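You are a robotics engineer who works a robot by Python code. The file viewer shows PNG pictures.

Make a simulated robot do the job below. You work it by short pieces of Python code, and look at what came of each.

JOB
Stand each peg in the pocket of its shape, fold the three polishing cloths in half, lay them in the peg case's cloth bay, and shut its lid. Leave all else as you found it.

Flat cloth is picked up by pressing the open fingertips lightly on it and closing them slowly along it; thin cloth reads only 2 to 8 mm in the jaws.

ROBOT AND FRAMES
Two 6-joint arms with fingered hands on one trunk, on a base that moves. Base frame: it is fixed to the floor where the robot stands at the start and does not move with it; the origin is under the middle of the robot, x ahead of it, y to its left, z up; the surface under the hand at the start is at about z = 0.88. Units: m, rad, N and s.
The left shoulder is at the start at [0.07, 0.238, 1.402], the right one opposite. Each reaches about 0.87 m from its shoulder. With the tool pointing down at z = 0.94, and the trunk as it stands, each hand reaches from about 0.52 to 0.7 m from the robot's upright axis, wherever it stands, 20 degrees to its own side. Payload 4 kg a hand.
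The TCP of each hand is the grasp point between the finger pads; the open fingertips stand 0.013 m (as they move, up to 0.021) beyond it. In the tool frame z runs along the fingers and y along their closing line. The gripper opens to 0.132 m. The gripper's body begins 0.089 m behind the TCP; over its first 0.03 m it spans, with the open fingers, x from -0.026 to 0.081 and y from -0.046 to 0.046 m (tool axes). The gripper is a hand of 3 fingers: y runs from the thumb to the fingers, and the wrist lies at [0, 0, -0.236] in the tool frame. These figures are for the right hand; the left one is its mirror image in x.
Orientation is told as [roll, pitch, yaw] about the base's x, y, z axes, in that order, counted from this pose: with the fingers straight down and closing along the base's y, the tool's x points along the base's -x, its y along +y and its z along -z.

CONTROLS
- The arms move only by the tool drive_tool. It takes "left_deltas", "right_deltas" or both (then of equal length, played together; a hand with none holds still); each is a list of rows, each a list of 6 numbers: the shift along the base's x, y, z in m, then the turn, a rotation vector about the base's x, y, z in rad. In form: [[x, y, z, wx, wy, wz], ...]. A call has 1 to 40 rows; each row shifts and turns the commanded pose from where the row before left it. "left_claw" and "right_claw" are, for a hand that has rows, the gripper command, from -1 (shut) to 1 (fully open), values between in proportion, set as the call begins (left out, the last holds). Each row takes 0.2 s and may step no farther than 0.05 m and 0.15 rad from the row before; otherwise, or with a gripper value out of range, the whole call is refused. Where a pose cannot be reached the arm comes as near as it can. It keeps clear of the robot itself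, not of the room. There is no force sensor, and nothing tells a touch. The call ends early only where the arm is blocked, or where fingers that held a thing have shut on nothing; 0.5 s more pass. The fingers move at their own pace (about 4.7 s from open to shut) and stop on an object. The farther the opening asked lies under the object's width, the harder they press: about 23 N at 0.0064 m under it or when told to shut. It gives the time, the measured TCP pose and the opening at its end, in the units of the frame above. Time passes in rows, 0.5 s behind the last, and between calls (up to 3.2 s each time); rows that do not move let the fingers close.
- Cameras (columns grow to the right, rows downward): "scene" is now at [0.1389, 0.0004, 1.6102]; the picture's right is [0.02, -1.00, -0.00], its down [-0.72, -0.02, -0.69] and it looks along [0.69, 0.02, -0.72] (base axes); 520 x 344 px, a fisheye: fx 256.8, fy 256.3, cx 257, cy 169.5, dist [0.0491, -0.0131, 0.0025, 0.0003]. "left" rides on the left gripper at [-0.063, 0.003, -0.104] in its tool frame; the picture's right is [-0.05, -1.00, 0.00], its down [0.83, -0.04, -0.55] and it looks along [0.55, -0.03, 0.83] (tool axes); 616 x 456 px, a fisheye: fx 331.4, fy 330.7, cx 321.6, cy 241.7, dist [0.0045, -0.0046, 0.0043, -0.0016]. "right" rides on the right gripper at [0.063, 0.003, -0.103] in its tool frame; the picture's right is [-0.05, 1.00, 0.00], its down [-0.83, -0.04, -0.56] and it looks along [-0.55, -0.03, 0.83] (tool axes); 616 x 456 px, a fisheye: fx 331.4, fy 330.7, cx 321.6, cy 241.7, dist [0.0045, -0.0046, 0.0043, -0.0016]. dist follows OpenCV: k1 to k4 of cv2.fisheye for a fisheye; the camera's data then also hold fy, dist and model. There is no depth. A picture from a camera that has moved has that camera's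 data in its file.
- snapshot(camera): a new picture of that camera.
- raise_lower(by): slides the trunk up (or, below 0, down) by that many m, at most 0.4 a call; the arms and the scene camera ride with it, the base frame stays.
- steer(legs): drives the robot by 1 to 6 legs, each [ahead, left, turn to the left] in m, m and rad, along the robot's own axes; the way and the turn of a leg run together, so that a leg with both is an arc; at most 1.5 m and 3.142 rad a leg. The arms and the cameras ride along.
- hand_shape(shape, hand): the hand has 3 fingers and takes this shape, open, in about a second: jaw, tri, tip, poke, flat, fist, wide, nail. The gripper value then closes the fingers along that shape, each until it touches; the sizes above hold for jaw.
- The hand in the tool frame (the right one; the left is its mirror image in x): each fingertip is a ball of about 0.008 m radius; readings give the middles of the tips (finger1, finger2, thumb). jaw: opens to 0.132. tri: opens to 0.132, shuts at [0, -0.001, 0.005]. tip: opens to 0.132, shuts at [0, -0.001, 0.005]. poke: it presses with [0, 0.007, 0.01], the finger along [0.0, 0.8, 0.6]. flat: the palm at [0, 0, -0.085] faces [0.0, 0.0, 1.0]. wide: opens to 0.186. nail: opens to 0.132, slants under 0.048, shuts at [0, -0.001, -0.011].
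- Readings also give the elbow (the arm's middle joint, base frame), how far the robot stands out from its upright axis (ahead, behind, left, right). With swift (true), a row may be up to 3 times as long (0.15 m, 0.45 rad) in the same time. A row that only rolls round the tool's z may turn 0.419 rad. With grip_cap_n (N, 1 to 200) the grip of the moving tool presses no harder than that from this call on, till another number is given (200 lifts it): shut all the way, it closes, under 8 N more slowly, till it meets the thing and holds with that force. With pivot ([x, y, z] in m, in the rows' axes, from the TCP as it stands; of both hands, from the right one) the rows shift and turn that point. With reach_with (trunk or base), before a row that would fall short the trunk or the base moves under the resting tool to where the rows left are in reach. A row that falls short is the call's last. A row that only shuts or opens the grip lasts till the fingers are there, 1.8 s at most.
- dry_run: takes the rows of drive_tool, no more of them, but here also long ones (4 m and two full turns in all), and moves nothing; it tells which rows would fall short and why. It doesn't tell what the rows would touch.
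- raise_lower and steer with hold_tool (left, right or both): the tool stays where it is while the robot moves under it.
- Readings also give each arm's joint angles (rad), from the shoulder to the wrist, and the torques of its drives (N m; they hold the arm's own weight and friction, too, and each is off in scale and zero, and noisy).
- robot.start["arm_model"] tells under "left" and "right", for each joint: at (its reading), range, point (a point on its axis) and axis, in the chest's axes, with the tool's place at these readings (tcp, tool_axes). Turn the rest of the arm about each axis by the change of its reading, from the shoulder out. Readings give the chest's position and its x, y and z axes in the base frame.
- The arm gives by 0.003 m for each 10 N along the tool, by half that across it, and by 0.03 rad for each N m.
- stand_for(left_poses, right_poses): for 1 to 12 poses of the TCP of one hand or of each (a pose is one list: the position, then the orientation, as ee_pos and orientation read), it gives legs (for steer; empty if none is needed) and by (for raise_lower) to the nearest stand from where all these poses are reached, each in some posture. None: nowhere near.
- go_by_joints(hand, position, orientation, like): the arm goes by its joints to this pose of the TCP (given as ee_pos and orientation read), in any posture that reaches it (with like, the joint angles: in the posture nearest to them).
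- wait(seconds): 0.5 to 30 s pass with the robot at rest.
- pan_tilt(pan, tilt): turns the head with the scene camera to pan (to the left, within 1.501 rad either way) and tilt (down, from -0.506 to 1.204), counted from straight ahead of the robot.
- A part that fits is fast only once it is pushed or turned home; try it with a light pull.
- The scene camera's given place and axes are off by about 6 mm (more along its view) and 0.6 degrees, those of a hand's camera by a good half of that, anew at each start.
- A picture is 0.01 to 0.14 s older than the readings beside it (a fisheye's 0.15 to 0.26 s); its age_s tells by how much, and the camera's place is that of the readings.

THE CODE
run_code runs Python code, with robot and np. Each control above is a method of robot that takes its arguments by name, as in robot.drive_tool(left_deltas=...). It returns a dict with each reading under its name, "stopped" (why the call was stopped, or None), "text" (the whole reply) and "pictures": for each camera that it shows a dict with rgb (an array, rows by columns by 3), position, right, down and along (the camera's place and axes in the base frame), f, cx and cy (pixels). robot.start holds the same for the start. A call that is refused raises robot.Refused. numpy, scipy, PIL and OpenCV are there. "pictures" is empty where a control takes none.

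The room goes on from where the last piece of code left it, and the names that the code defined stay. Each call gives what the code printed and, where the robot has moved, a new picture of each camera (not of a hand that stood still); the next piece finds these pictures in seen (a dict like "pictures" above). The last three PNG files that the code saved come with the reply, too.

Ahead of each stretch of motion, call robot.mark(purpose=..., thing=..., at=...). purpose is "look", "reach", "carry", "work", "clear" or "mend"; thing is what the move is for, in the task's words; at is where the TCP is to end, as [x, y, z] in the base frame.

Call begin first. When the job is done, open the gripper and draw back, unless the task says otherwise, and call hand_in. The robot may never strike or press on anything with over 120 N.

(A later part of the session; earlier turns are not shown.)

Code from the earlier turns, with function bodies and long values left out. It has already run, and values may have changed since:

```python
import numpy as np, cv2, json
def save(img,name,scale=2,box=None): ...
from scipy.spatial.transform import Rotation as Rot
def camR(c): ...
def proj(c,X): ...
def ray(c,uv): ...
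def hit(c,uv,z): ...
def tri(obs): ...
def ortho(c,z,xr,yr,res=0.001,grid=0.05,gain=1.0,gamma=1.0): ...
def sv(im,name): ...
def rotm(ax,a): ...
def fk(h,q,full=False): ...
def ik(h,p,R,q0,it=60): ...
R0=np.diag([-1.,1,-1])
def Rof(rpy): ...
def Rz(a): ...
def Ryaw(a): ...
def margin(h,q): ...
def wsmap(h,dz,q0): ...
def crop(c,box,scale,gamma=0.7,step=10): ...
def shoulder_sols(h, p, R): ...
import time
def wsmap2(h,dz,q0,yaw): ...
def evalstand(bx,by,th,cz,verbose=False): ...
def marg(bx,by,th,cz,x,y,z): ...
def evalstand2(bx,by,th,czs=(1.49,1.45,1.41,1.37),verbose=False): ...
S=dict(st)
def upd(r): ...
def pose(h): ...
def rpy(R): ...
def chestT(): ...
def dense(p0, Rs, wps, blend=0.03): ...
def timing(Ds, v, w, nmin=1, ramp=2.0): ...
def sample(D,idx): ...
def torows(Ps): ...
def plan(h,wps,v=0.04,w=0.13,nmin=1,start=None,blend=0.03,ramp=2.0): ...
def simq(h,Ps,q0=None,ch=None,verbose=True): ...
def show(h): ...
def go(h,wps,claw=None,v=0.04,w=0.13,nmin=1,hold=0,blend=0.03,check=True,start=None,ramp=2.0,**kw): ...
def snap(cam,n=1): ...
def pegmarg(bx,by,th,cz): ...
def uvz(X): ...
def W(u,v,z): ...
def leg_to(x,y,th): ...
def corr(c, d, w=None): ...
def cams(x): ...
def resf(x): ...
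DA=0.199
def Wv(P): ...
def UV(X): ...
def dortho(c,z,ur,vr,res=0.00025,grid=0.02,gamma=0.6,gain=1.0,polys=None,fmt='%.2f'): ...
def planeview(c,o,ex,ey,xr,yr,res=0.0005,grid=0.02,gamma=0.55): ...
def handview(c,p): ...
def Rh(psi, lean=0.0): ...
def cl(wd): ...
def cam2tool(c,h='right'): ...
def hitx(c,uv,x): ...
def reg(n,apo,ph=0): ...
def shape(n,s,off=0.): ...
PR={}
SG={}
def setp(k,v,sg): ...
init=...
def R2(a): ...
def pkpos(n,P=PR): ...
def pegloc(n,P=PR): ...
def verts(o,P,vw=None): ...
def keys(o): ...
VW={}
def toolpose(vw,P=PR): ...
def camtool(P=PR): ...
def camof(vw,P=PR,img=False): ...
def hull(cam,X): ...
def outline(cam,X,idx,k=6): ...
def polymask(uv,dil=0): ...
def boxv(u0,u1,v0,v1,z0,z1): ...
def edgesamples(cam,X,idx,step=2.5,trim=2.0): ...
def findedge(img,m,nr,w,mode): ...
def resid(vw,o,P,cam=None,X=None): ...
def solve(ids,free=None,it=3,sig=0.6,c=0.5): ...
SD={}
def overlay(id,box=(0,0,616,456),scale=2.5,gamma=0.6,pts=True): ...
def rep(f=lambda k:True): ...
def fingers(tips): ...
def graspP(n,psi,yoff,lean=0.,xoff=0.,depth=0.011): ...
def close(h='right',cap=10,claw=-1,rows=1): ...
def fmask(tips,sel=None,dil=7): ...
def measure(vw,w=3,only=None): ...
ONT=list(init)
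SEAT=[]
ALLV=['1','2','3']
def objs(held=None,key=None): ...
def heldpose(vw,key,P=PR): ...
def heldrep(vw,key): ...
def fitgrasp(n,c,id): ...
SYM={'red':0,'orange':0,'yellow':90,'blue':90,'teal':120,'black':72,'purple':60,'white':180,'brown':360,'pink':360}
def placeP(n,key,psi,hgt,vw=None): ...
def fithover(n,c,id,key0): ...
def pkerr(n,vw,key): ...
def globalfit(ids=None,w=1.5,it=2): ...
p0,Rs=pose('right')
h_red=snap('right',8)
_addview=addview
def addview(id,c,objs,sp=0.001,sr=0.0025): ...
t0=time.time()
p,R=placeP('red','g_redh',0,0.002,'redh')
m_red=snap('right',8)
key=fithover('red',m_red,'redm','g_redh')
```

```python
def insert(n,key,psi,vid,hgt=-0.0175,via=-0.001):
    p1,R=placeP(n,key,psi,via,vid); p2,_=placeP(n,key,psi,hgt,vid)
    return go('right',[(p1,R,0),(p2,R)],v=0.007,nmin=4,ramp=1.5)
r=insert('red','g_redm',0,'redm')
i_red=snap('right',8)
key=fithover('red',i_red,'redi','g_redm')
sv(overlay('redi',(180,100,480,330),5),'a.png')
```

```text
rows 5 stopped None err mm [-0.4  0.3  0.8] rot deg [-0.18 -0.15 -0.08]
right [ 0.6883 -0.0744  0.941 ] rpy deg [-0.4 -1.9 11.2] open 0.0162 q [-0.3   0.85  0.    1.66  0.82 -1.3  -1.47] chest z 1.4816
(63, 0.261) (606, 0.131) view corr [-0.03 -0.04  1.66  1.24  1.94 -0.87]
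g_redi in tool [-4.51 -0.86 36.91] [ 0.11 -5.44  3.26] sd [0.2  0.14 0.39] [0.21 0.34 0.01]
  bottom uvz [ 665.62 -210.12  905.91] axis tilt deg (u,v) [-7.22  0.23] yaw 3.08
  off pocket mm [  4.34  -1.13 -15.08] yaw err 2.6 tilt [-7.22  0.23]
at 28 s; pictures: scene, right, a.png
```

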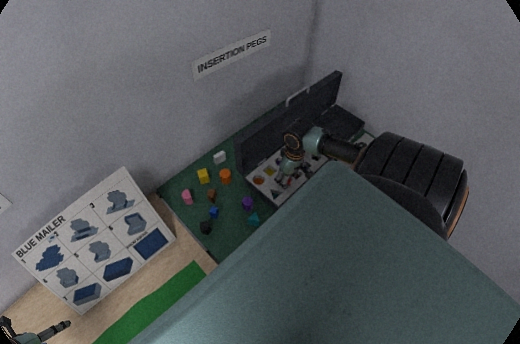

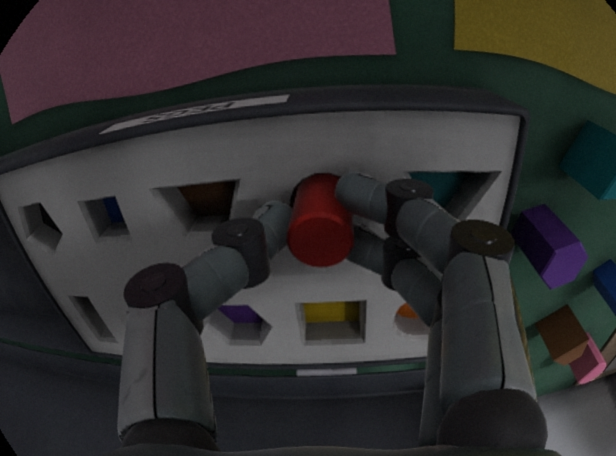

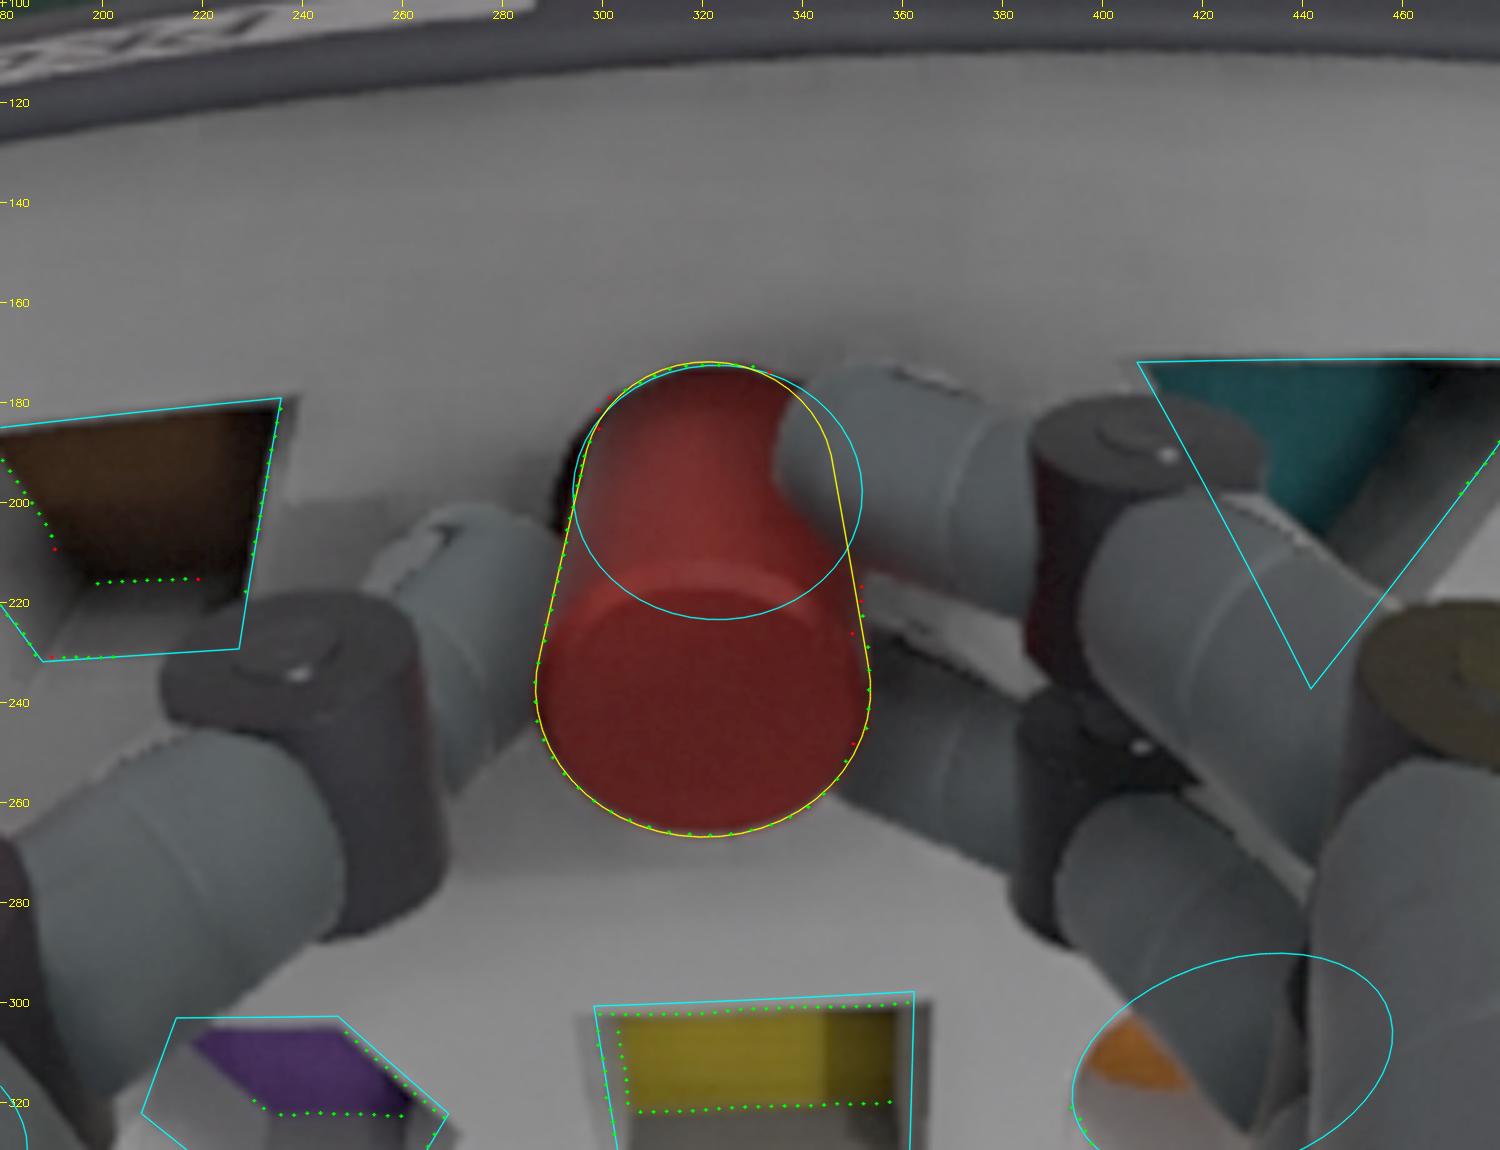

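```python
def sdpoly(poly,pts):
    A=poly;B=np.roll(poly,-1,0);E=B-A; D=pts[:,None]-A[None]; t=np.clip((D*E).sum(-1)/(E*E).sum(-1),0,1)
    d=np.linalg.norm(D-t[...,None]*E,axis=-1).min(1); ins=((E[:,0]*D[...,1]-E[:,1]*D[...,0])>=0).all(1)
    return np.where(ins,-d,d)
def sdprism(poly,z0,z1,X):
    d=sdpoly(poly,X[:,:2]); dz=np.maximum(z0-X[:,2],X[:,2]-z1)
    return np.where((d>0)|(dz>0),np.hypot(np.maximum(d,0),np.maximum(dz,0)),np.maximum(d,dz))
def rect(u0,u1,v0,v1): return np.array([[u0,v0],[u1,v0],[u1,v1],[u0,v1]])
def obstacles(ont,seat):
    O={}; zt=PR['zt'][0]; b=PR['board']
    for n in ont: p=PR['pos_'+n]; O[n]=(shape(n,PR['sz_'+n])@R2(p[2]).T+p[:2],zt,zt+0.0455)
    for n in seat: O['s_'+n]=(shape(n,PR['sz_'+n])@R2(b[2]).T+pkpos(n),zt,b[3]+0.0275)
    O['case']=(rect(0.617,0.787,-0.713,-0.119),zt,0.9235)
    O['lidtop']=(rect(0.791,0.828,-0.713,-0.119),1.087,1.093); O['lidside']=(rect(0.789,0.828,-0.124,-0.119),0.92,1.093); O['lidback']=(rect(0.818,0.828,-0.713,-0.119),0.92,1.093)
    O['handle']=(rect(0.808,0.821,-0.485,-0.348),1.09,1.124); O['wall']=(rect(0.997,1.2,-1,1),0,3)
    return O
def tipsfor(op): y=op/2+0.008; return np.array([[0.012,y-0.0003,0.005],[-0.012,y-0.0003,0.0055],[0,-y-0.001,0.004]])
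def handspheres(op):
    Sp=[]
    for a,b,ra,rb in fingers(tipsfor(op)):
        ra=min(ra,0.0082) if ra<0.01 else 0.0105; rb=0.0105
        for s in np.linspace(0,1,6): Sp.append(np.r_[a+(b-a)*s,ra+(rb-ra)*s])
    for y in(-0.02,0,0.02):
        for z in(-0.105,-0.12): Sp.append([0,y,z,0.028])
    for z in(-0.135,-0.15,-0.165,-0.18,-0.195): Sp.append([0,0,z,0.032])
    for y in(-0.008,0.014): Sp.append([0.066,y,-0.108,0.02])
    Sp.append([0,0,-0.236,0.048])
    return np.array(Sp)
def clear(Ps,op,ont,seat,held=None,top=3):
    O=obstacles(ont,seat); best={}; ops=np.broadcast_to(op,len(Ps))
    for (p,R),o in zip(Ps,ops):
        Sp=handspheres(o); X=UV(Sp[:,:3]@R.T+p); r=Sp[:,3]
        if held is not None:
            g=PR[held[1]]; L=pegloc(held[0])@(R0@Rot.from_rotvec([g[3],g[4],0]).as_matrix()@Rz(g[5])).T+g[:3]; X=np.vstack([X,UV(L@R.T+p)]); r=np.r_[r,np.zeros(len(L))]
        for k,(pl,z0,z1) in O.items(): best[k]=min(best.get(k,9),(sdprism(pl,z0,z1,X)-r).min())
    return [(k,round(float(v)*1000,1)) for k,v in sorted(best.items(),key=lambda kv:kv[1])[:top]]
def contact(n,rel):
    # peg outline in hand axes (a: toward -tool x, b: tool y); rel = peg angle - psi
    pl=shape(n,PR['sz_'+n])@R2(np.radians(rel)).T; ys=np.arange(0.05,0,-0.0001); out=[]
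    for a,sg in((-0.012,1),(0.012,1),(0,-1)):
        d=sdpoly(pl,np.c_[np.full(len(ys),a),sg*ys]); out.append(ys[np.argmax(d<0.008)])
    f=(out[0]+out[1])/2; t=out[2]
    return dict(yoff=(t-f)/2-0.0015,op=f+t-0.016,asym=out[0]-out[1])
ang=lambda n:float(np.degrees(PR['pos_'+n][2]))
GR={'teal':(ang('teal')-90,30),'purple':(ang('purple')-30,-30),'blue':(ang('blue')-90,-90),'black':(ang('black')-18,-18),'brown':(ang('brown')-90,-90),'pink':(ang('pink')-10,-10),'yellow':(ang('yellow'),0),'orange':(-110,-40),'white':(ang('white'),0)}
ont=[n for n in init if n!='red']; seat=['red']
for n,(a,b) in GR.items():
    rel=ang(n)-a; ct_=contact(n,rel); p,R=graspP(n,a,ct_['yoff']); ont.remove(n)
    c1=clear([(p+[0,0,dz],R) for dz in np.arange(0,0.08,0.01)],ct_['op']+0.016,ont,seat)
    c_=pkpos(n); R=Rh(b); p=W(c_[0],c_[1],0.921+0.0275-0.011)-R@[0,ct_['yoff'],0.005]
    c2=clear([(p+[0,0,dz],R) for dz in np.arange(0,0.08,0.01)],ct_['op']+0.006,ont,seat); seat.append(n)
    print(n,round(a),b,{k:round(float(v)*1000,1) for k,v in ct_.items()},'\n   pick',c1,'\n   place',c2)
```

```text
teal -27 30 {'yoff': -0.6, 'op': 20.2, 'asym': 0.0} 
   pick [('purple', 30.9), ('case', 38.1), ('blue', 75.5)] 
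   place [('case', 5.3), ('s_red', 14.1), ('purple', 51.7)]
purple -12 -30 {'yoff': -1.3, 'op': 32.4, 'asym': 0.0} 
   pick [('case', 9.5), ('s_teal', 31.1), ('blue', 48.3)] 
   place [('case', 5.3), ('lidtop', 8.6), ('lidback', 31.4)]
blue -57 -90 {'yoff': -1.5, 'op': 22.0, 'asym': 0.0} 
   pick [('brown', 24.8), ('black', 26.4), ('pink', 43.1)] 
   place [('case', 5.3), ('s_purple', 36.2), ('lidtop', 77.0)]
black -6 -18 {'yoff': 0.2, 'op': 25.6, 'asym': 0.0} 
   pick [('brown', 68.4), ('pink', 102.8), ('orange', 145.9)] 
   place [('s_blue', 3.0), ('case', 5.3), ('s_purple', 74.8)]
brown -56 -90 {'yoff': -1.3, 'op': 23.7, 'asym': 0.0} 
   pick [('pink', 21.0), ('yellow', 32.1), ('orange', 58.7)] 
   place [('case', 5.3), ('s_purple', 18.9), ('s_blue', 28.0)]
pink 59 -10 {'yoff': -0.1, 'op': 34.8, 'asym': 0.0} 
   pick [('yellow', 42.1), ('wall', 73.4), ('orange', 104.7)] 
   place [('s_purple', -4.4), ('case', 5.3), ('lidtop', 16.2)]
yellow -24 0 {'yoff': -1.5, 'op': 33.8, 'asym': 0.0} 
   pick [('orange', 20.4), ('white', 44.7), ('wall', 47.9)] 
   place [('s_purple', -2.3), ('case', 5.3), ('lidtop', 17.4)]
orange -110 -40 {'yoff': -0.1, 'op': 35.6, 'asym': 0.0} 
   pick [('lidtop', 6.3), ('lidback', 6.3), ('lidside', 6.3)] 
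   place [('lidside', -1.8), ('case', 5.3), ('lidtop', 5.8)]
white -96 0 {'yoff': -1.5, 'op': 16.0, 'asym': 0.0} 
   pick [('wall', 13.9), ('lidside', 38.5), ('lidback', 38.5)] 
   place [('s_pink', 1.7), ('case', 5.3), ('lidtop', 15.9)]
at 28 s; pictures: none, as the robot has not moved
```

```python
def placeclear(n,b,seat,rel,depth=0.009,extra=0.005,roll=0,lean=0):
    ct_=contact(n,rel); c_=pkpos(n); R=Rh(b,lean)@rotm([1,0,0],np.radians(roll)); p=W(c_[0],c_[1],0.921+0.0275-depth)-R@[0,ct_['yoff'],0.005]
    return [x for x in clear([(p+[0,0,dz],R) for dz in np.arange(0,0.06,0.01)],ct_['op']+extra,[],seat,top=5) if x[0]!='case'][:3]
for n,nb,bs in [('orange',['yellow'],(0,-20,-30,-40,20,30,40,50)),('yellow',['orange','purple'],(0,-90)),('purple',['yellow','pink'],(30,-30,-90)),('pink',['purple','white'],(5,-10,-20,-28,-90)),('white',['pink'],(0,))]:
    for b in bs: print(n,b,placeclear(n,b,nb,-b))
print('roll',placeclear('purple',-90,['yellow','pink'],90,roll=4),placeclear('purple',-90,['yellow','pink'],90,roll=-4))
for n,nb,bs in [('black',['blue'],(-18,-90)),('teal',['red'],(30,-90)),('blue',['black','brown'],(0,-90))]:
    for b in bs: print(n,b,placeclear(n,b,nb,-b))
```

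```text
orange 0 [('s_yellow', -1.2), ('lidtop', 17.8), ('lidside', 20.4)]
orange -20 [('s_yellow', 0.6), ('lidside', 11.5), ('lidtop', 15.0)]
orange -30 [('s_yellow', 2.8), ('lidside', 3.9), ('lidtop', 11.8)]
orange -40 [('lidside', -1.7), ('s_yellow', 6.7), ('lidtop', 8.9)]
orange 20 [('s_yellow', 0.4), ('lidtop', 15.0), ('lidside', 23.0)]
orange 30 [('s_yellow', 2.6), ('lidtop', 11.9), ('lidside', 23.0)]
orange 40 [('s_yellow', 6.3), ('lidtop', 9.1), ('lidside', 23.0)]
orange 50 [('lidtop', 6.6), ('s_yellow', 11.4), ('lidside', 23.0)]
yellow 0 [('s_orange', -2.3), ('s_purple', -1.0), ('lidtop', 17.4)]
yellow -90 [('lidtop', -0.1), ('lidside', 16.8), ('lidback', 18.5)]
purple 30 [('s_yellow', -3.2), ('s_pink', 6.2), ('lidtop', 11.5)]
purple -30 [('s_yellow', -3.0), ('s_pink', 6.7), ('lidtop', 10.2)]
purple -90 [('lidtop', -0.4), ('lidback', 18.4), ('s_yellow', 22.4)]
pink 5 [('s_purple', -0.9), ('s_white', 7.3), ('lidtop', 16.2)]
pink -10 [('s_purple', -2.9), ('s_white', 7.7), ('lidtop', 16.2)]
pink -20 [('s_purple', -5.2), ('s_white', 9.2), ('lidtop', 13.4)]
pink -28 [('s_purple', -2.9), ('lidtop', 10.8), ('s_white', 11.0)]
pink -90 [('lidtop', -4.5), ('lidback', 15.6), ('handle', 19.7)]
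white 0 [('s_pink', 3.3), ('lidtop', 15.9), ('handle', 32.9)]
roll [('lidtop', -9.1), ('lidback', 14.8), ('s_yellow', 22.4)] [('lidtop', 7.3), ('lidback', 22.2), ('s_yellow', 22.4)]
black -18 [('s_blue', 4.5), ('lidtop', 94.1), ('handle', 107.9)]
black -90 [('s_blue', 28.3), ('lidtop', 80.4), ('handle', 97.4)]
teal 30 [('s_red', 15.0), ('lidtop', 92.1), ('lidside', 98.2)]
teal -90 [('s_red', 29.7), ('lidside', 74.7), ('lidtop', 81.2)]
blue 0 [('s_brown', -0.9), ('s_black', 5.7), ('lidtop', 96.9)]
blue -90 [('s_black', 24.5), ('s_brown', 28.6), ('lidtop', 79.4)]
at 28 s; pictures: none, as the robot has not moved
```

```python
GR={'teal':dict(rel=90,place=-90),'blue':dict(rel=90,place=-90),'brown':dict(rel=90,place=-90),'black':dict(rel=90,place=-90),'pink':dict(rel=10,place=-10),'yellow':dict(rel=0,place=0),'purple':dict(rel=90,place=-90,roll=-4),'orange':dict(psi=-110,place=-90,roll=-4,lean=4),'white':dict(rel=0,place=0)}
def grasp(n,depth=0.010):
    G=GR[n]; psi=G['psi'] if 'psi' in G else ang(n)-G['rel']; ct_=contact(n,ang(n)-psi)
    R=Rh(psi,G.get('lean',0))@rotm([1,0,0],np.radians(G.get('roll',0))); p=PR['pos_'+n]; top=PR['zt'][0]+0.0455
    return W(p[0],p[1],top-depth)-R@np.array([0,ct_['yoff'],0.005]),R,ct_['op']
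def seatit(n):
    ONT.remove(n); SEAT.append(n); setp('seat_'+n,[0,0,0,0],[.0008,.0008,0.04 if SYM[n] else 1e-4,.004])
def sendrows(h,Ps,claw=None,pre=0,**kw):
    rows=[[0,0,0.00005,0,0,0]]*pre+torows(Ps); a={h+'_deltas':rows}
    if claw is not None: a[h+'_claw']=float(claw)
    r=upd(robot.drive_tool(**a,**kw)); p,R=pose(h)
    print('rows',len(rows),'stopped',r['stopped'],'err mm',np.round((p-Ps[-1][0])*1000,1),'rot deg',np.round(np.degrees(Rot.from_matrix(R@Ps[-1][1].T).as_rotvec()),2)); show(h); return r
NAME={'red':'red round peg','teal':'triangular peg','blue':'small square peg','brown':'trapezoid peg','black':'pentagon peg','pink':'D-shaped peg','yellow':'large square peg','purple':'hexagon peg','orange':'large round peg','white':'flat rectangular peg'}
def L3(p): return [float(x) for x in p]
def nextpeg(prev,n,hov=0.04,mid=None,do=True,zc=0.985,op=None):
    # let go of prev (seated), rise, travel, and stop hov above the grasp of n
    p0,Rs=pose('right'); pg,Rg,opn=grasp(n); rel=S['right_opening']+0.010
    op=op or max(rel,opn+0.016)
    ont=[k for k in ONT if k!=prev]; seat=SEAT+[prev]*(prev not in SEAT)
    ph=pg+[0,0,hov]; wps=[(np.r_[p0[:2],zc],Rs,0.012)]+(mid or [])+[(np.r_[ph[:2],max(zc-0.005,ph[2]+0.005)],Rg,0.02),(ph,Rg)]
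    Ps=plan('right',wps,v=0.035); qs,oks=simq('right',Ps)
    D=dense(p0,Rs,wps)[::6]; c=clear([d for d in D if d[0][2]>p0[2]+0.02 or np.linalg.norm(d[0]-p0)>0.05],op,ont,seat); print('clear',c,'at start',clear([(p0,Rs)],op,ont,[k for k in seat if k!=prev]))
    if not do: return
    assert all(oks) and c[0][1]>1.0
    robot.mark(purpose='reach',thing=NAME[n],at=L3(pg))
    r=sendrows('right',Ps,cl(op),pre=2)
    if prev not in SEAT: seatit(prev)
    return r
def fitview(c,id,free=()):
    addview(id,c,objs()); vw=VW[id]
    for w,cc in((5,2),(3,1),(1.5,0.5),(1.5,0.5)):
        measure(vw,w); r=solve([id],lambda k:k=='vw_'+id or (w<5 and k.startswith('seat_') and k[5:] in free),c=cc)
    if id not in ALLV: ALLV.append(id)
    print(id,r,'view corr',np.round(PR['vw_'+id]*1000,2))
    for n in SEAT:
        if n in free and ('seat',n) in vw['meas']: print('seat',n,np.round(PR['seat_'+n]*1000,2),np.round(SD['seat_'+n]*1000,2))
ALLV.remove('redi')
nextpeg('red','teal')
a_teal=snap('right',8); fitview(a_teal,'teala',['red']); globalfit()
sv(overlay('teala'),'a.png')
```

```text
right rows 9 ok True margin 0.27 j7 -1.49..-0.95 maxstep 0.13 end [-0.24  0.33  0.    1.96  0.32 -1.71 -0.96]
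clear [('s_red', 9.8), ('teal', 23.9), ('case', 24.8)] at start [('case', 3.7), ('purple', 91.1), ('lidtop', 103.9)]
rows 11 stopped None err mm [ 0.1  0.  -0. ] rot deg [0.32 0.09 0.19]
right [0.6444 0.09   0.958 ] rpy deg [  0.3   0.2 -15. ] open 0.0363 q [-0.24  0.34  0.    1.97  0.33 -1.7  -0.96] chest z 1.4816
teala (504, 0.134) view corr [ 0.34  2.47  1.3  -1.08 -1.08 -1.55]
seat red [-0.03 -0.01 -0.    0.17] [0.27 0.77 0.1  0.55]
global (4269, 0.118)
cam [-0.12  1.15 -3.36  0.7   0.75 -0.02] [0.97 0.82 0.87 1.38 1.9  2.16]
intr [  -0.33 -113.72  103.63] [  0.69 275.05 266.42]
zt [877.01] [0.84]
board [ 701.24 -266.14    9.22  920.6 ] [1.1  1.12 2.78 0.83]
grid [57.27 40.21] [0.15 0.14]
pk [ 0.84  1.49  3.18 18.09] [0.04 0.14 0.15 0.16]
at 32 s; pictures: scene, right, a.png
```

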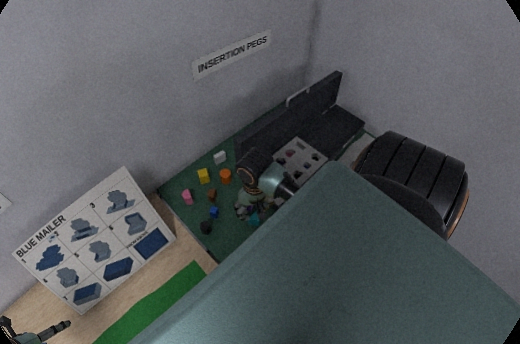

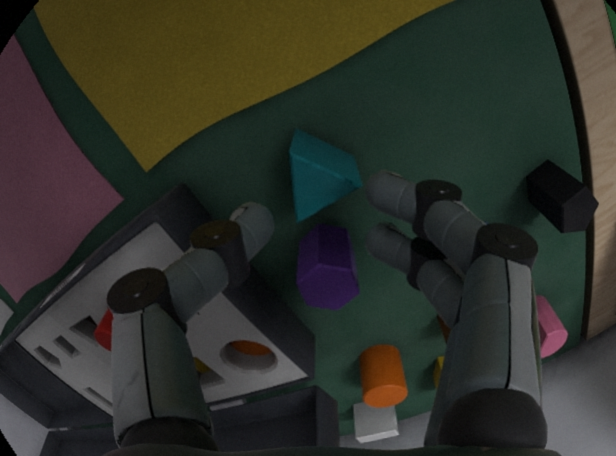

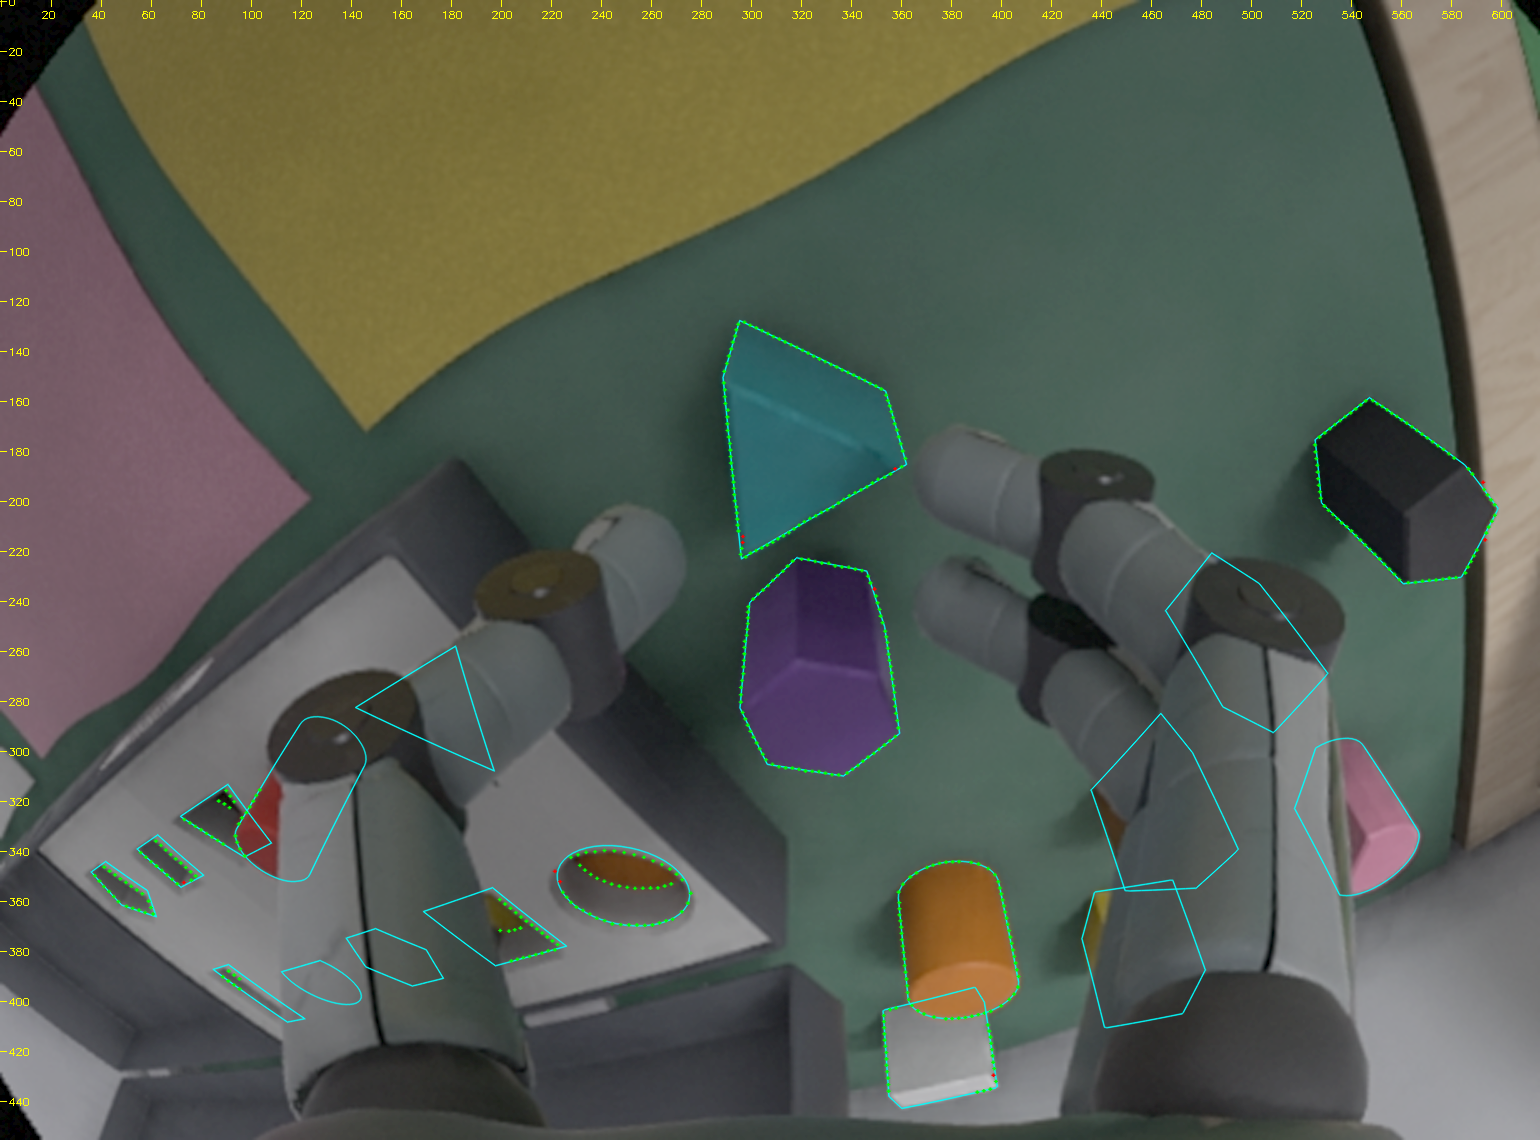

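```python
def told(p,R,vid):
    w=PR['vw_'+vid]; return p-w[:3],Rot.from_rotvec(-w[3:]).as_matrix()@R
def pick(n,vid,cap=10,extra=0.014):
    pg,Rg,op=grasp(n); p,R=told(pg,Rg,vid); print('vw',np.round(PR['vw_'+vid]*1000,1))
    go('right',[(p,R)],v=0.016,claw=cl(op+extra) if abs(S['right_opening']-op-extra)>0.004 else None)
    close(cap=cap)
    c=snap('right',8); key=fitgrasp(n,c,n+'g'); sv(overlay(n+'g',(130,60,530,380),3.6),'a.png'); return key
key=pick('teal','teala')
```

```text
vw [ 0.2  1.7  1.  -0.7 -1.1 -1.4]
rows 4 stopped None err mm [-0.2  0.6 -0.6] rot deg [-0.08 -0.23  0.15]
right [0.6432 0.0885 0.9159] rpy deg [  0.   -0.2 -14.9] open 0.0363 q [-0.25  0.28  0.    1.85  0.27 -1.58 -1.02] chest z 1.4816
stopped None t 35.3
right [0.6432 0.0884 0.916 ] rpy deg [  0.   -0.3 -14.9] open 0.0152 q [-0.25  0.29  0.    1.85  0.27 -1.58 -1.02] chest z 1.4815
[[0.0126, 0.0159, 0.0049], [-0.0117, 0.0129, 0.006], [-0.0002, -0.0183, 0.004]]
before [ 0.6   0.9  38.14] [-0.02  0.26 89.84]
(478, 0.154) 109 view corr [ 0.38 -0.38 -0.84  0.52  0.36 -1.16]
g_tealg in tool [ 1.69 -1.01 37.91] [ 0.5   1.31 91.36] sd [0.14 0.15 0.43] [0.21 0.45 0.21]
  bottom uvz [646.48 -41.16 877.24] axis tilt deg (u,v) [ 0.71 -0.94] yaw 64.99
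at 35 s; pictures: scene, right, a.png
```

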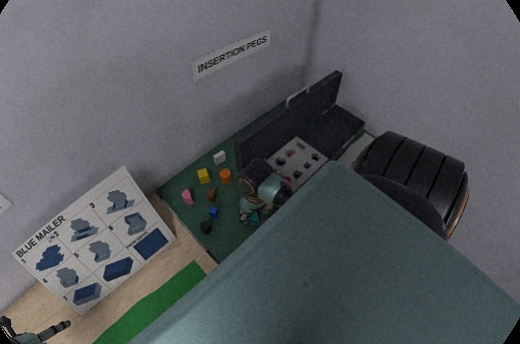

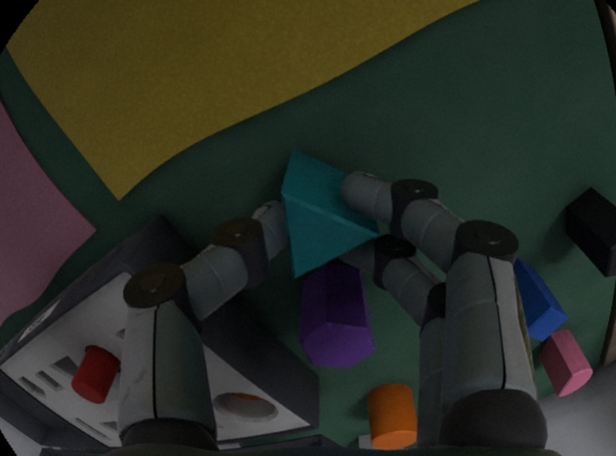

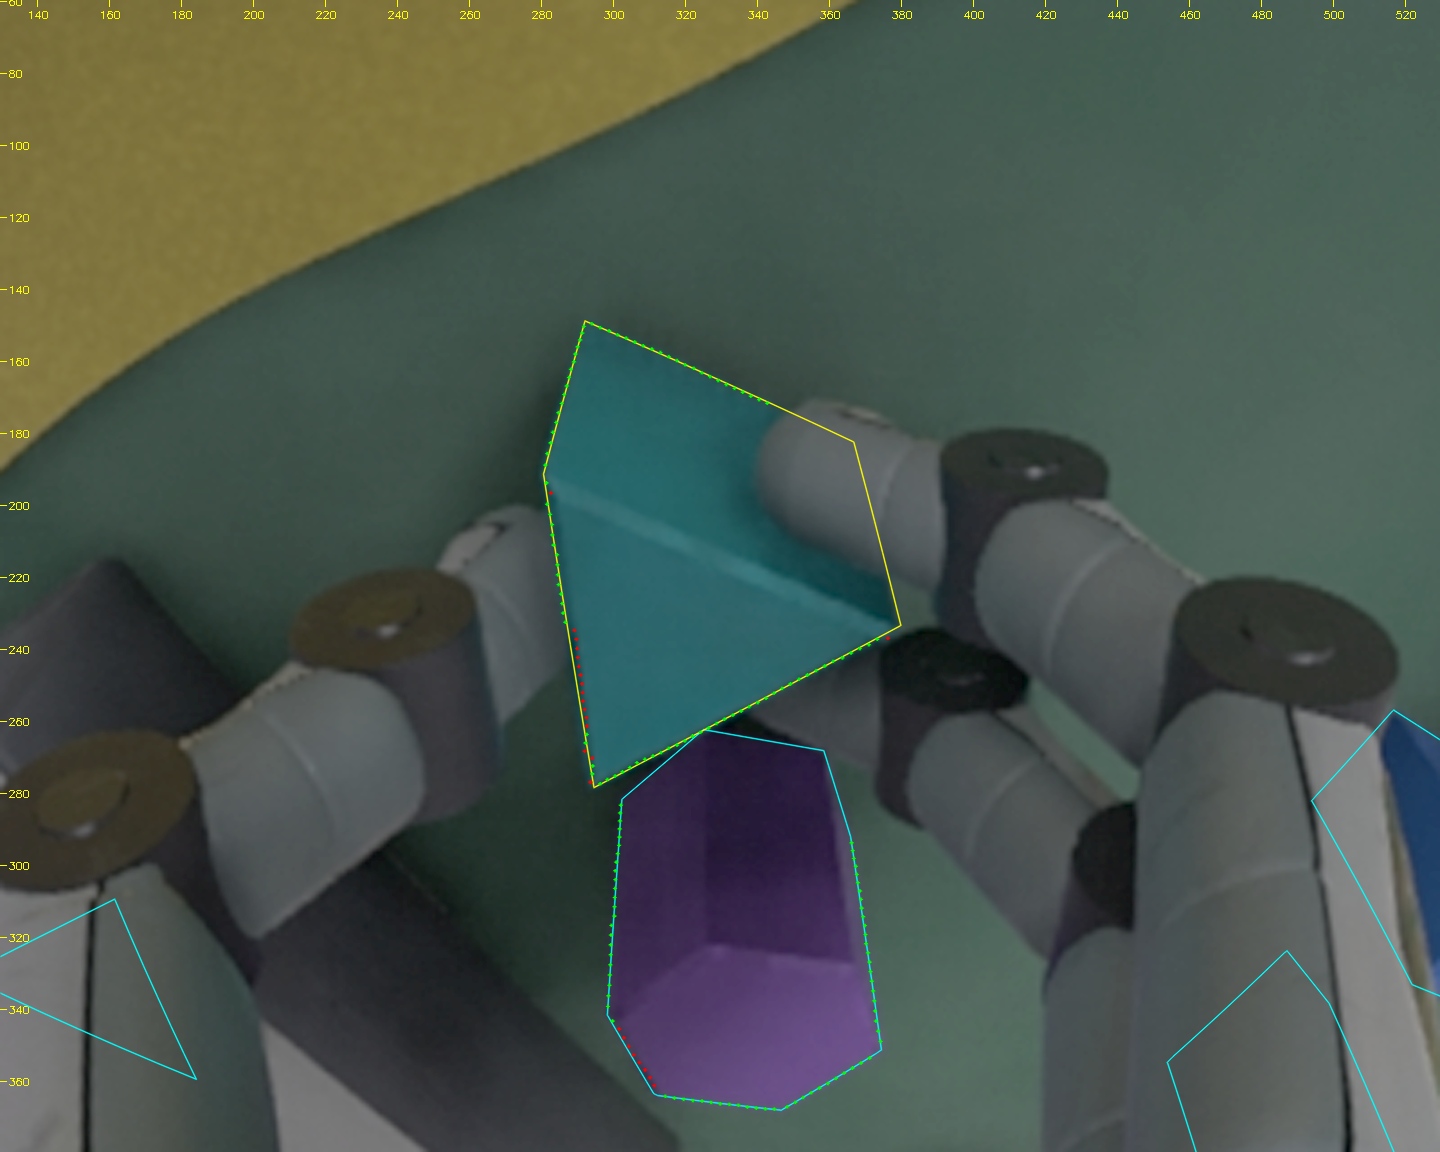

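```python
def carry(n,key,hgt=0.009,zb=None,mid=None,do=True):
    p0,Rs=pose('right'); p,R=placeP(n,key,GR[n]['place'],hgt); gz=PR[key][2]
    zb=zb or (0.9485+0.011); zc=zb+gz
    wps=[(np.r_[p0[:2],zc],Rs,0.02)]+(mid or [])+[(np.r_[p[:2],zc],R,0.012),(p,R)]
    Ps=plan('right',wps,v=0.035); qs,oks=simq('right',Ps)
    D=dense(p0,Rs,wps)[::5]; c=clear(D,S['right_opening']+0.002,[k for k in ONT if k!=n],SEAT,held=(n,key),top=4); print('clear',c)
    if not do: return
    assert all(oks) and c[0][1]>2.0
    robot.mark(purpose='carry',thing=NAME[n],at=L3(placeP(n,key,GR[n]['place'],-0.018)[0]))
    sendrows('right',Ps)
    c=snap('right',8); key=fithover(n,c,n+'h',key); sv(overlay(n+'h',(80,40,560,400),3),'a.png'); return key
key=carry('teal','g_tealg',zb=0.942)
```

```text
right rows 13 ok True margin 0.27 j7 -1.02..0.22 maxstep 0.14 end [-0.24  0.73  0.    1.81  0.69 -1.53  0.19]
clear [('case', 6.1), ('s_red', 27.6), ('purple', 28.2), ('lidside', 75.6)]
rows 13 stopped None err mm [-0.2 -0.2 -0.3] rot deg [ 0.1   0.03 -0.16]
right [ 0.6787 -0.0192  0.9672] rpy deg [ -0.5  -1.2 -79.6] open 0.0149 q [-0.25  0.74  0.    1.83  0.7  -1.52  0.21] chest z 1.4816
(107, 0.186) (402, 0.227) view corr [ 2.05 -1.64  1.57 -0.3   1.45  1.64]
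g_tealh in tool [ 1.61 -0.8  37.72] [ 1.56  0.77 90.61] sd [0.15 0.16 0.4 ] [0.21 0.42 0.17]
  bottom uvz [ 662.01 -154.17  931.04] axis tilt deg (u,v) [-0.96  0.45] yaw -0.27
  off pocket mm [ 1.62 -2.21 10.44] yaw err -0.8 tilt [-0.96  0.45]
at 38 s; pictures: scene, right, a.png
```

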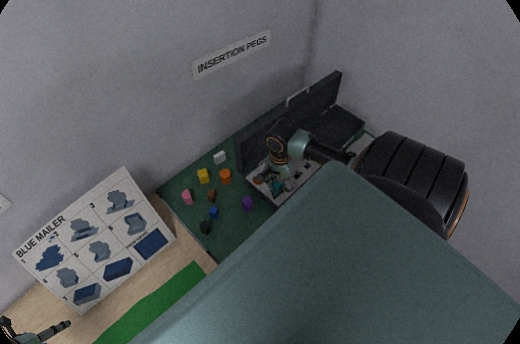

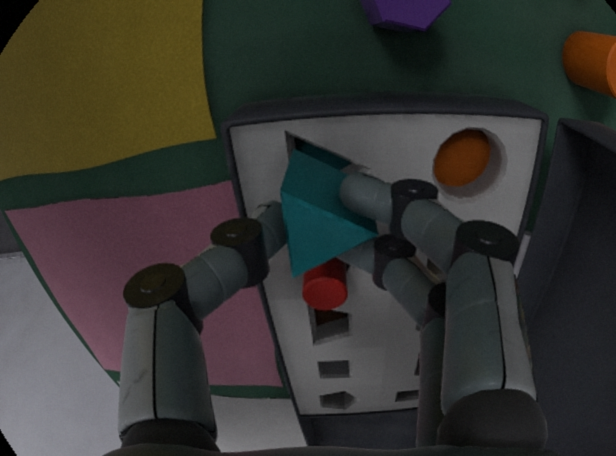

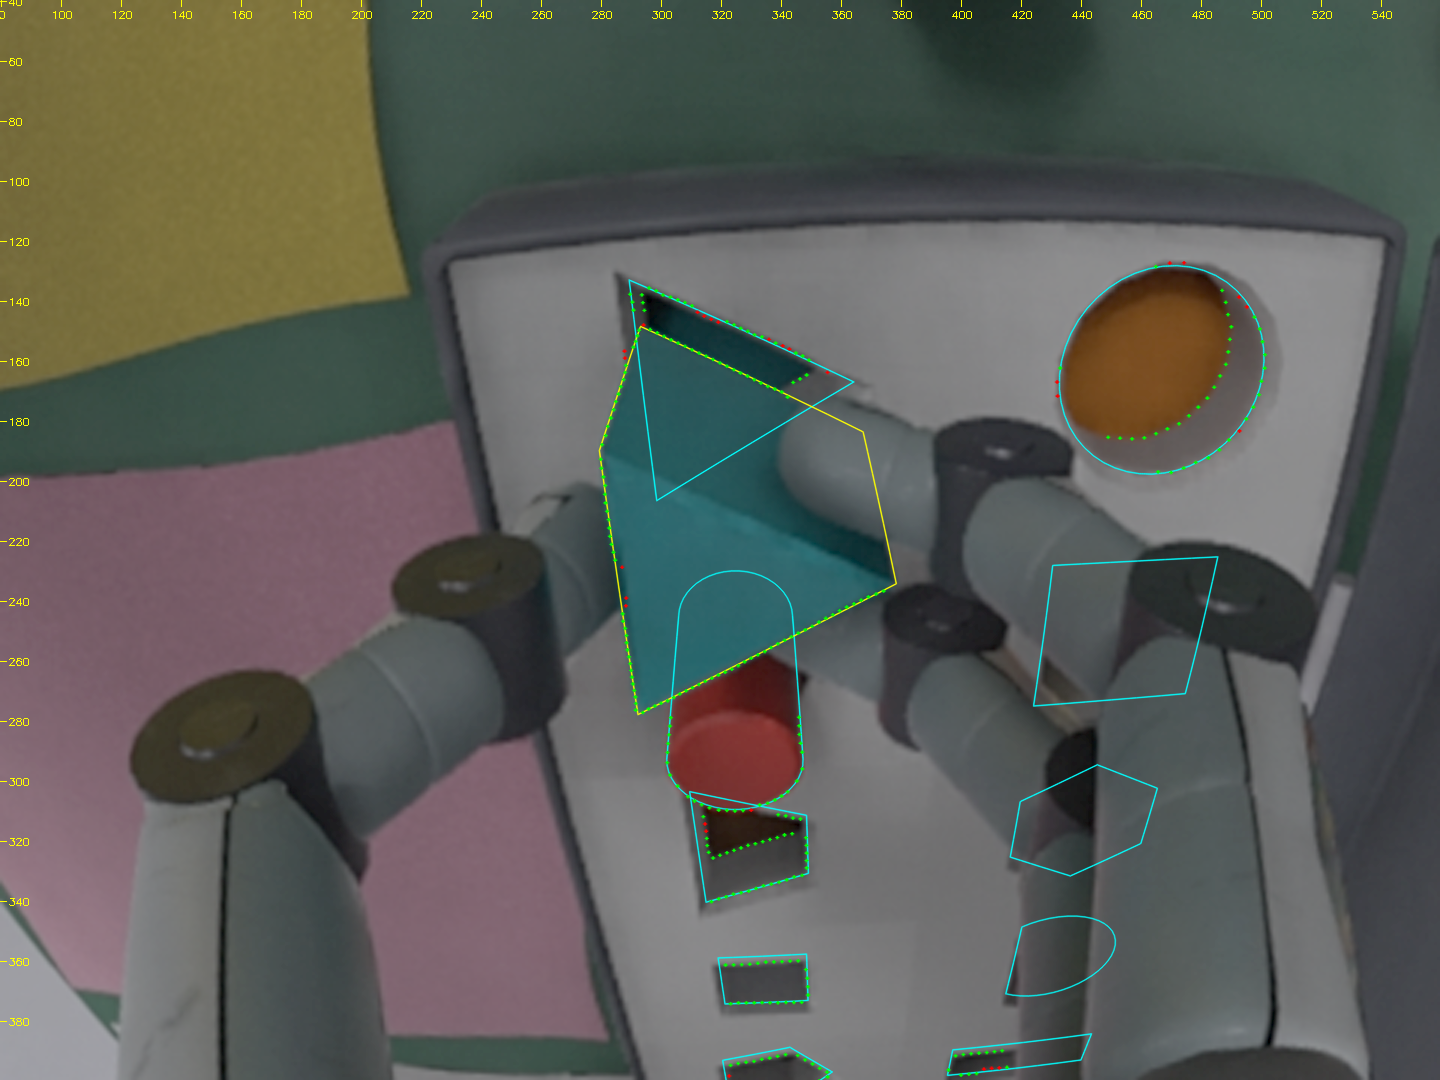

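```python
for k in PR:
    if k.startswith('g_'): SG[k][2]=0.002 if not k.endswith('g') else 0.0015
globalfit()
rep(lambda k:k[:2] in('vw',) or k.startswith('seat') or k.startswith('dpk_t'))
heldrep(VW['tealh'],'g_tealh'); pkerr('teal',VW['tealh'],'g_tealh')
```

```text
global (5104, 0.124)
cam [ 1.02  0.89 -3.01  0.55  0.26  0.58] [0.6  0.63 0.71 1.22 1.8  2.09]
intr [ -0.08 -25.84 161.18] [  0.64 264.68 259.23]
zt [876.55] [0.81]
board [ 701.13 -264.91    8.35  920.05] [0.77 0.75 2.69 0.79]
grid [57.24 40.2 ] [0.15 0.13]
pk [ 0.87  1.42  3.15 18.06] [0.03 0.12 0.11 0.13]
dpk_teal [0.48 0.04] [0.2  0.13]
vw_1 [ 0.86  0.21 -1.1   5.25 -1.83  1.14] [0.7  0.66 0.76 1.48 1.67 1.06]
vw_2 [-0.61 -0.13 -0.3   0.32  1.73 -0.94] [0.53 0.46 0.49 1.33 1.26 1.  ]
vw_3 [ 0.28 -0.41  1.13 -2.66 -4.12 -0.43] [0.43 0.41 0.35 0.98 1.06 0.91]
vw_redg [-0.29 -0.1  -0.75  1.06  0.79 -0.26] [0.43 0.41 0.39 1.   1.02 0.93]
vw_redh [-0.31 -0.93 -0.73 -0.84  3.08  0.43] [0.52 0.5  0.36 1.03 1.18 0.94]
vw_redm [-0.22  0.03  0.2  -1.06  2.12  1.73] [0.51 0.49 0.37 1.   1.17 0.94]
vw_redi [-0.03 -0.04  1.66  1.24  1.94 -0.87] [0.06 0.05 0.05 0.32 0.67 0.29]
seat_red [-0.02 -0.42 -0.    0.22] [0.13 0.3  0.1  0.5 ]
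vw_teala [-0.22  1.9   0.91 -0.56 -1.31 -1.61] [0.4  0.39 0.36 0.94 1.12 0.91]
vw_tealg [-0.06 -0.21 -0.89  0.71  0.18 -1.41] [0.4  0.4  0.4  0.93 1.21 0.96]
vw_tealh [ 0.86 -0.6   1.62 -0.04  2.13  1.13] [0.75 0.74 0.37 1.21 1.59 1.01]
g_tealh in tool [ 1.63  0.25 38.02] [ 1.57  0.68 90.58] sd [0.59 0.59 0.82] [0.22 0.48 0.23]
  bottom uvz [ 662.07 -152.91  930.77] axis tilt deg (u,v) [-0.93  0.51] yaw -0.33
  off pocket mm [ 1.61 -2.19 10.72] yaw err -0.81 tilt [-0.93  0.51]
at 38 s; pictures: none, as the robot has not moved
```

```python
def checkin(n,key0):
    c=snap('right',6); id=n+'i'; key='g_'+id; setp(key,PR[key0],[.0015,.0015,.002,.03,.03,0.05 if SYM[n] else 1e-4]); addview(id,c,objs(n,key)); vw=VW[id]; o=('held',n,key)
    for w,cc in((5,2),(3,1),(1.5,0.5)):
        measure(vw,w,lambda o:o[0]!='held'); r=solve([id],lambda k:k=='vw_'+id,c=cc)
    for w,cc in((6,3),(3,1),(2,0.5)):
        measure(vw,w,lambda o:o[0]=='held'); A=vw['meas'][o]; X=verts(o,PR,vw); T=A[:,2]
        z=X[A[:,0].astype(int),2]*(1-T)+X[A[:,1].astype(int),2]*T; vw['meas'][o]=A[z>PR['board'][3]+0.002]; solve([id],lambda k:k==key,c=cc)
    print('in-hand shift mm',np.round((PR[key]-PR[key0])[:3]*1000,1),'deg',np.round(np.degrees((PR[key]-PR[key0])[3:]),1)); pkerr(n,vw,key)
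    sv(overlay(id,(130,60,530,380),3.6),'a.png')
def put(n):
    key='g_'+n+'h'; psi=GR[n]['place']; vid=n+'h'
    p1,R=placeP(n,key,psi,0.003,vid); p2,_=placeP(n,key,psi,-0.018,vid)
    go('right',[(p1,R,0.001),(p2,R)],v=0.007,nmin=6,ramp=1.5); checkin(n,key)
put('teal')
```

```text
rows 6 stopped None err mm [ 0.2 -0.5  2.4] rot deg [-0.37  0.2   0.02]
right [ 0.6776 -0.0181  0.9409] rpy deg [ -1.7  -1.  -78.7] open 0.0152 q [-0.22  0.66  0.    1.74  0.63 -1.52  0.12] chest z 1.4817
in-hand shift mm [ 0.1 -1.2  0.2] deg [-2.1  0.4 -0.1]
  off pocket mm [ -1.45  -0.65 -16.7 ] yaw err -0.17 tilt [ 2.3  -0.11]
at 40 s; pictures: scene, right, a.png
```

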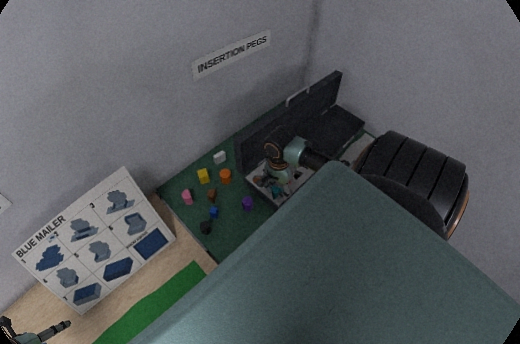

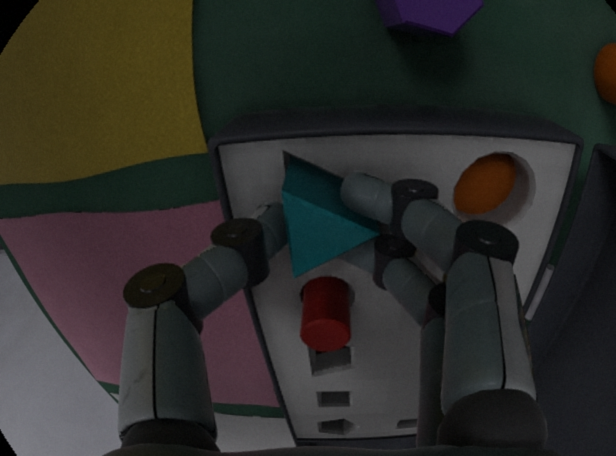

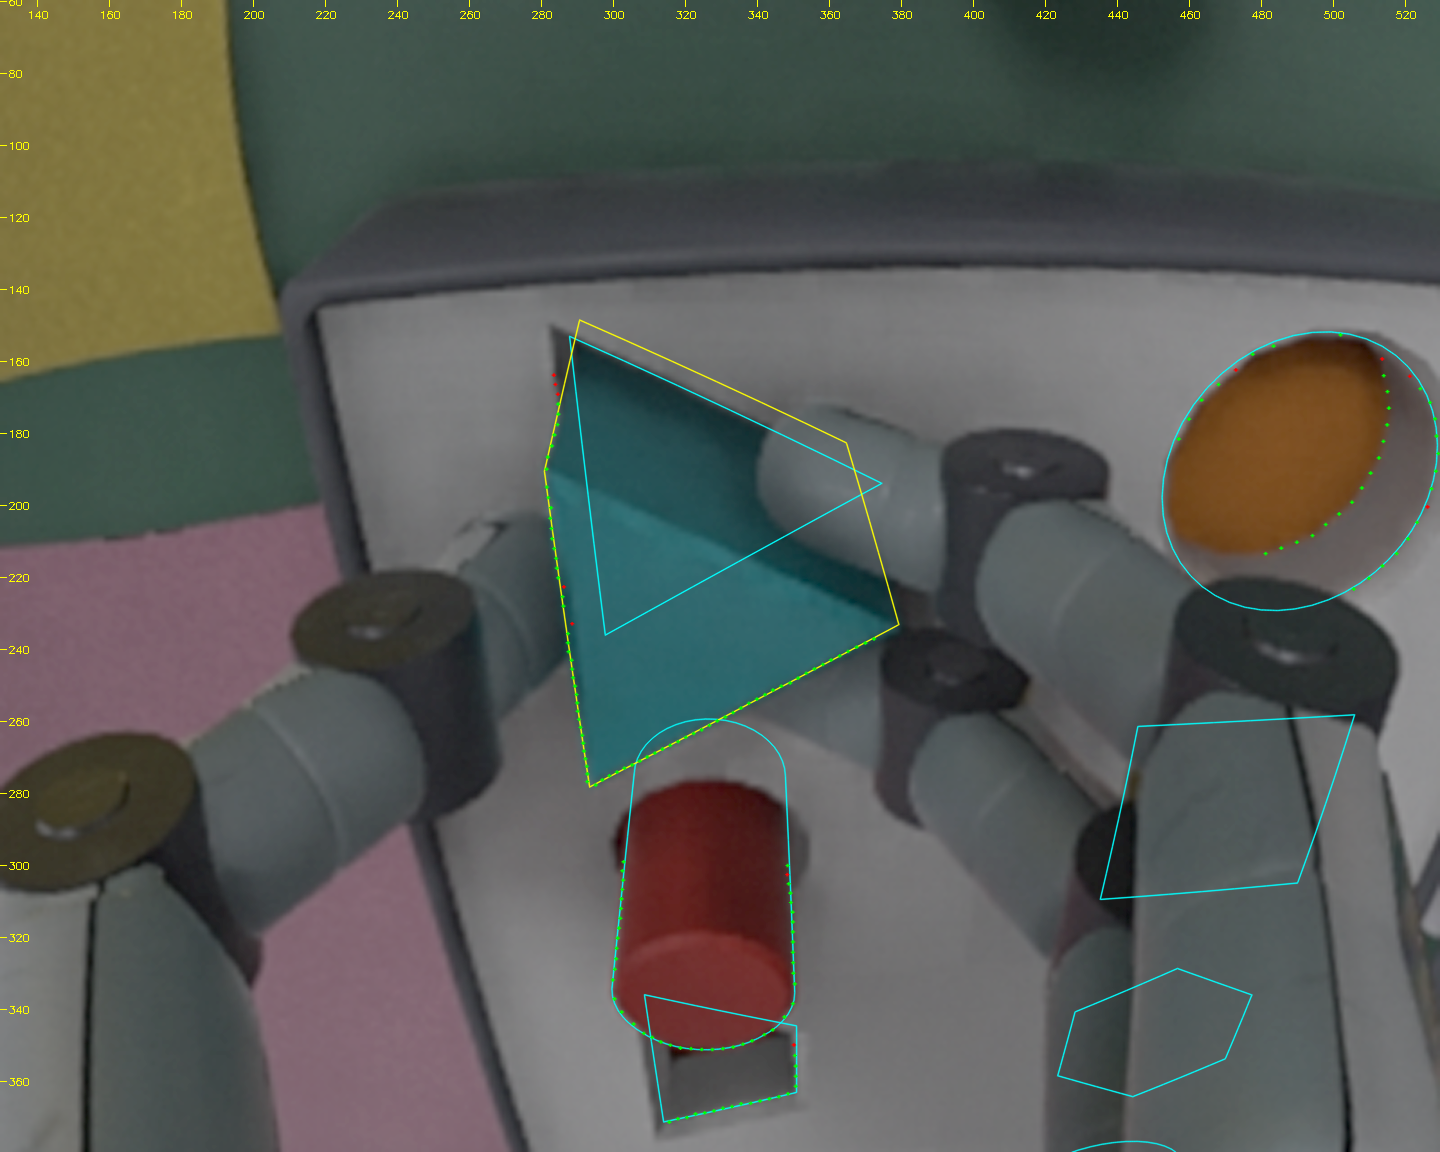

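```python
def approach(prev,n,**k):
    nextpeg(prev,n,**k); c=snap('right',8); fitview(c,n+'a',SEAT[-2:]); sv(overlay(n+'a'),'a.png')
approach('teal','blue')
```

```text
right rows 10 ok True margin 0.18 j7 -0.55..0.20 maxstep 0.13 end [ 0.13 -0.01  0.    1.62 -0.01 -1.74 -0.55]
clear [('s_teal', 6.2), ('case', 24.3), ('blue', 25.9)] at start [('case', 3.1), ('s_red', 31.4), ('purple', 54.7)]
rows 12 stopped None err mm [-0.3  1.1 -2.8] rot deg [ 0.24  0.08 -0.01]
right [0.7366 0.1914 0.9543] rpy deg [  0.1   0.2 -45.8] open 0.0373 q [ 0.11 -0.01  0.    1.63 -0.01 -1.74 -0.55] chest z 1.4816
bluea (505, 0.205) view corr [ 0.58  0.42  1.27 -2.42  5.85 -2.54]
seat red [-0.44  0.1  -0.    0.39] [0.32 0.77 0.1  0.44]
seat teal [ -0.46   0.19 -12.29   0.92] [ 0.29  0.76 11.79  0.42]
at 44 s; pictures: scene, right, a.png
```

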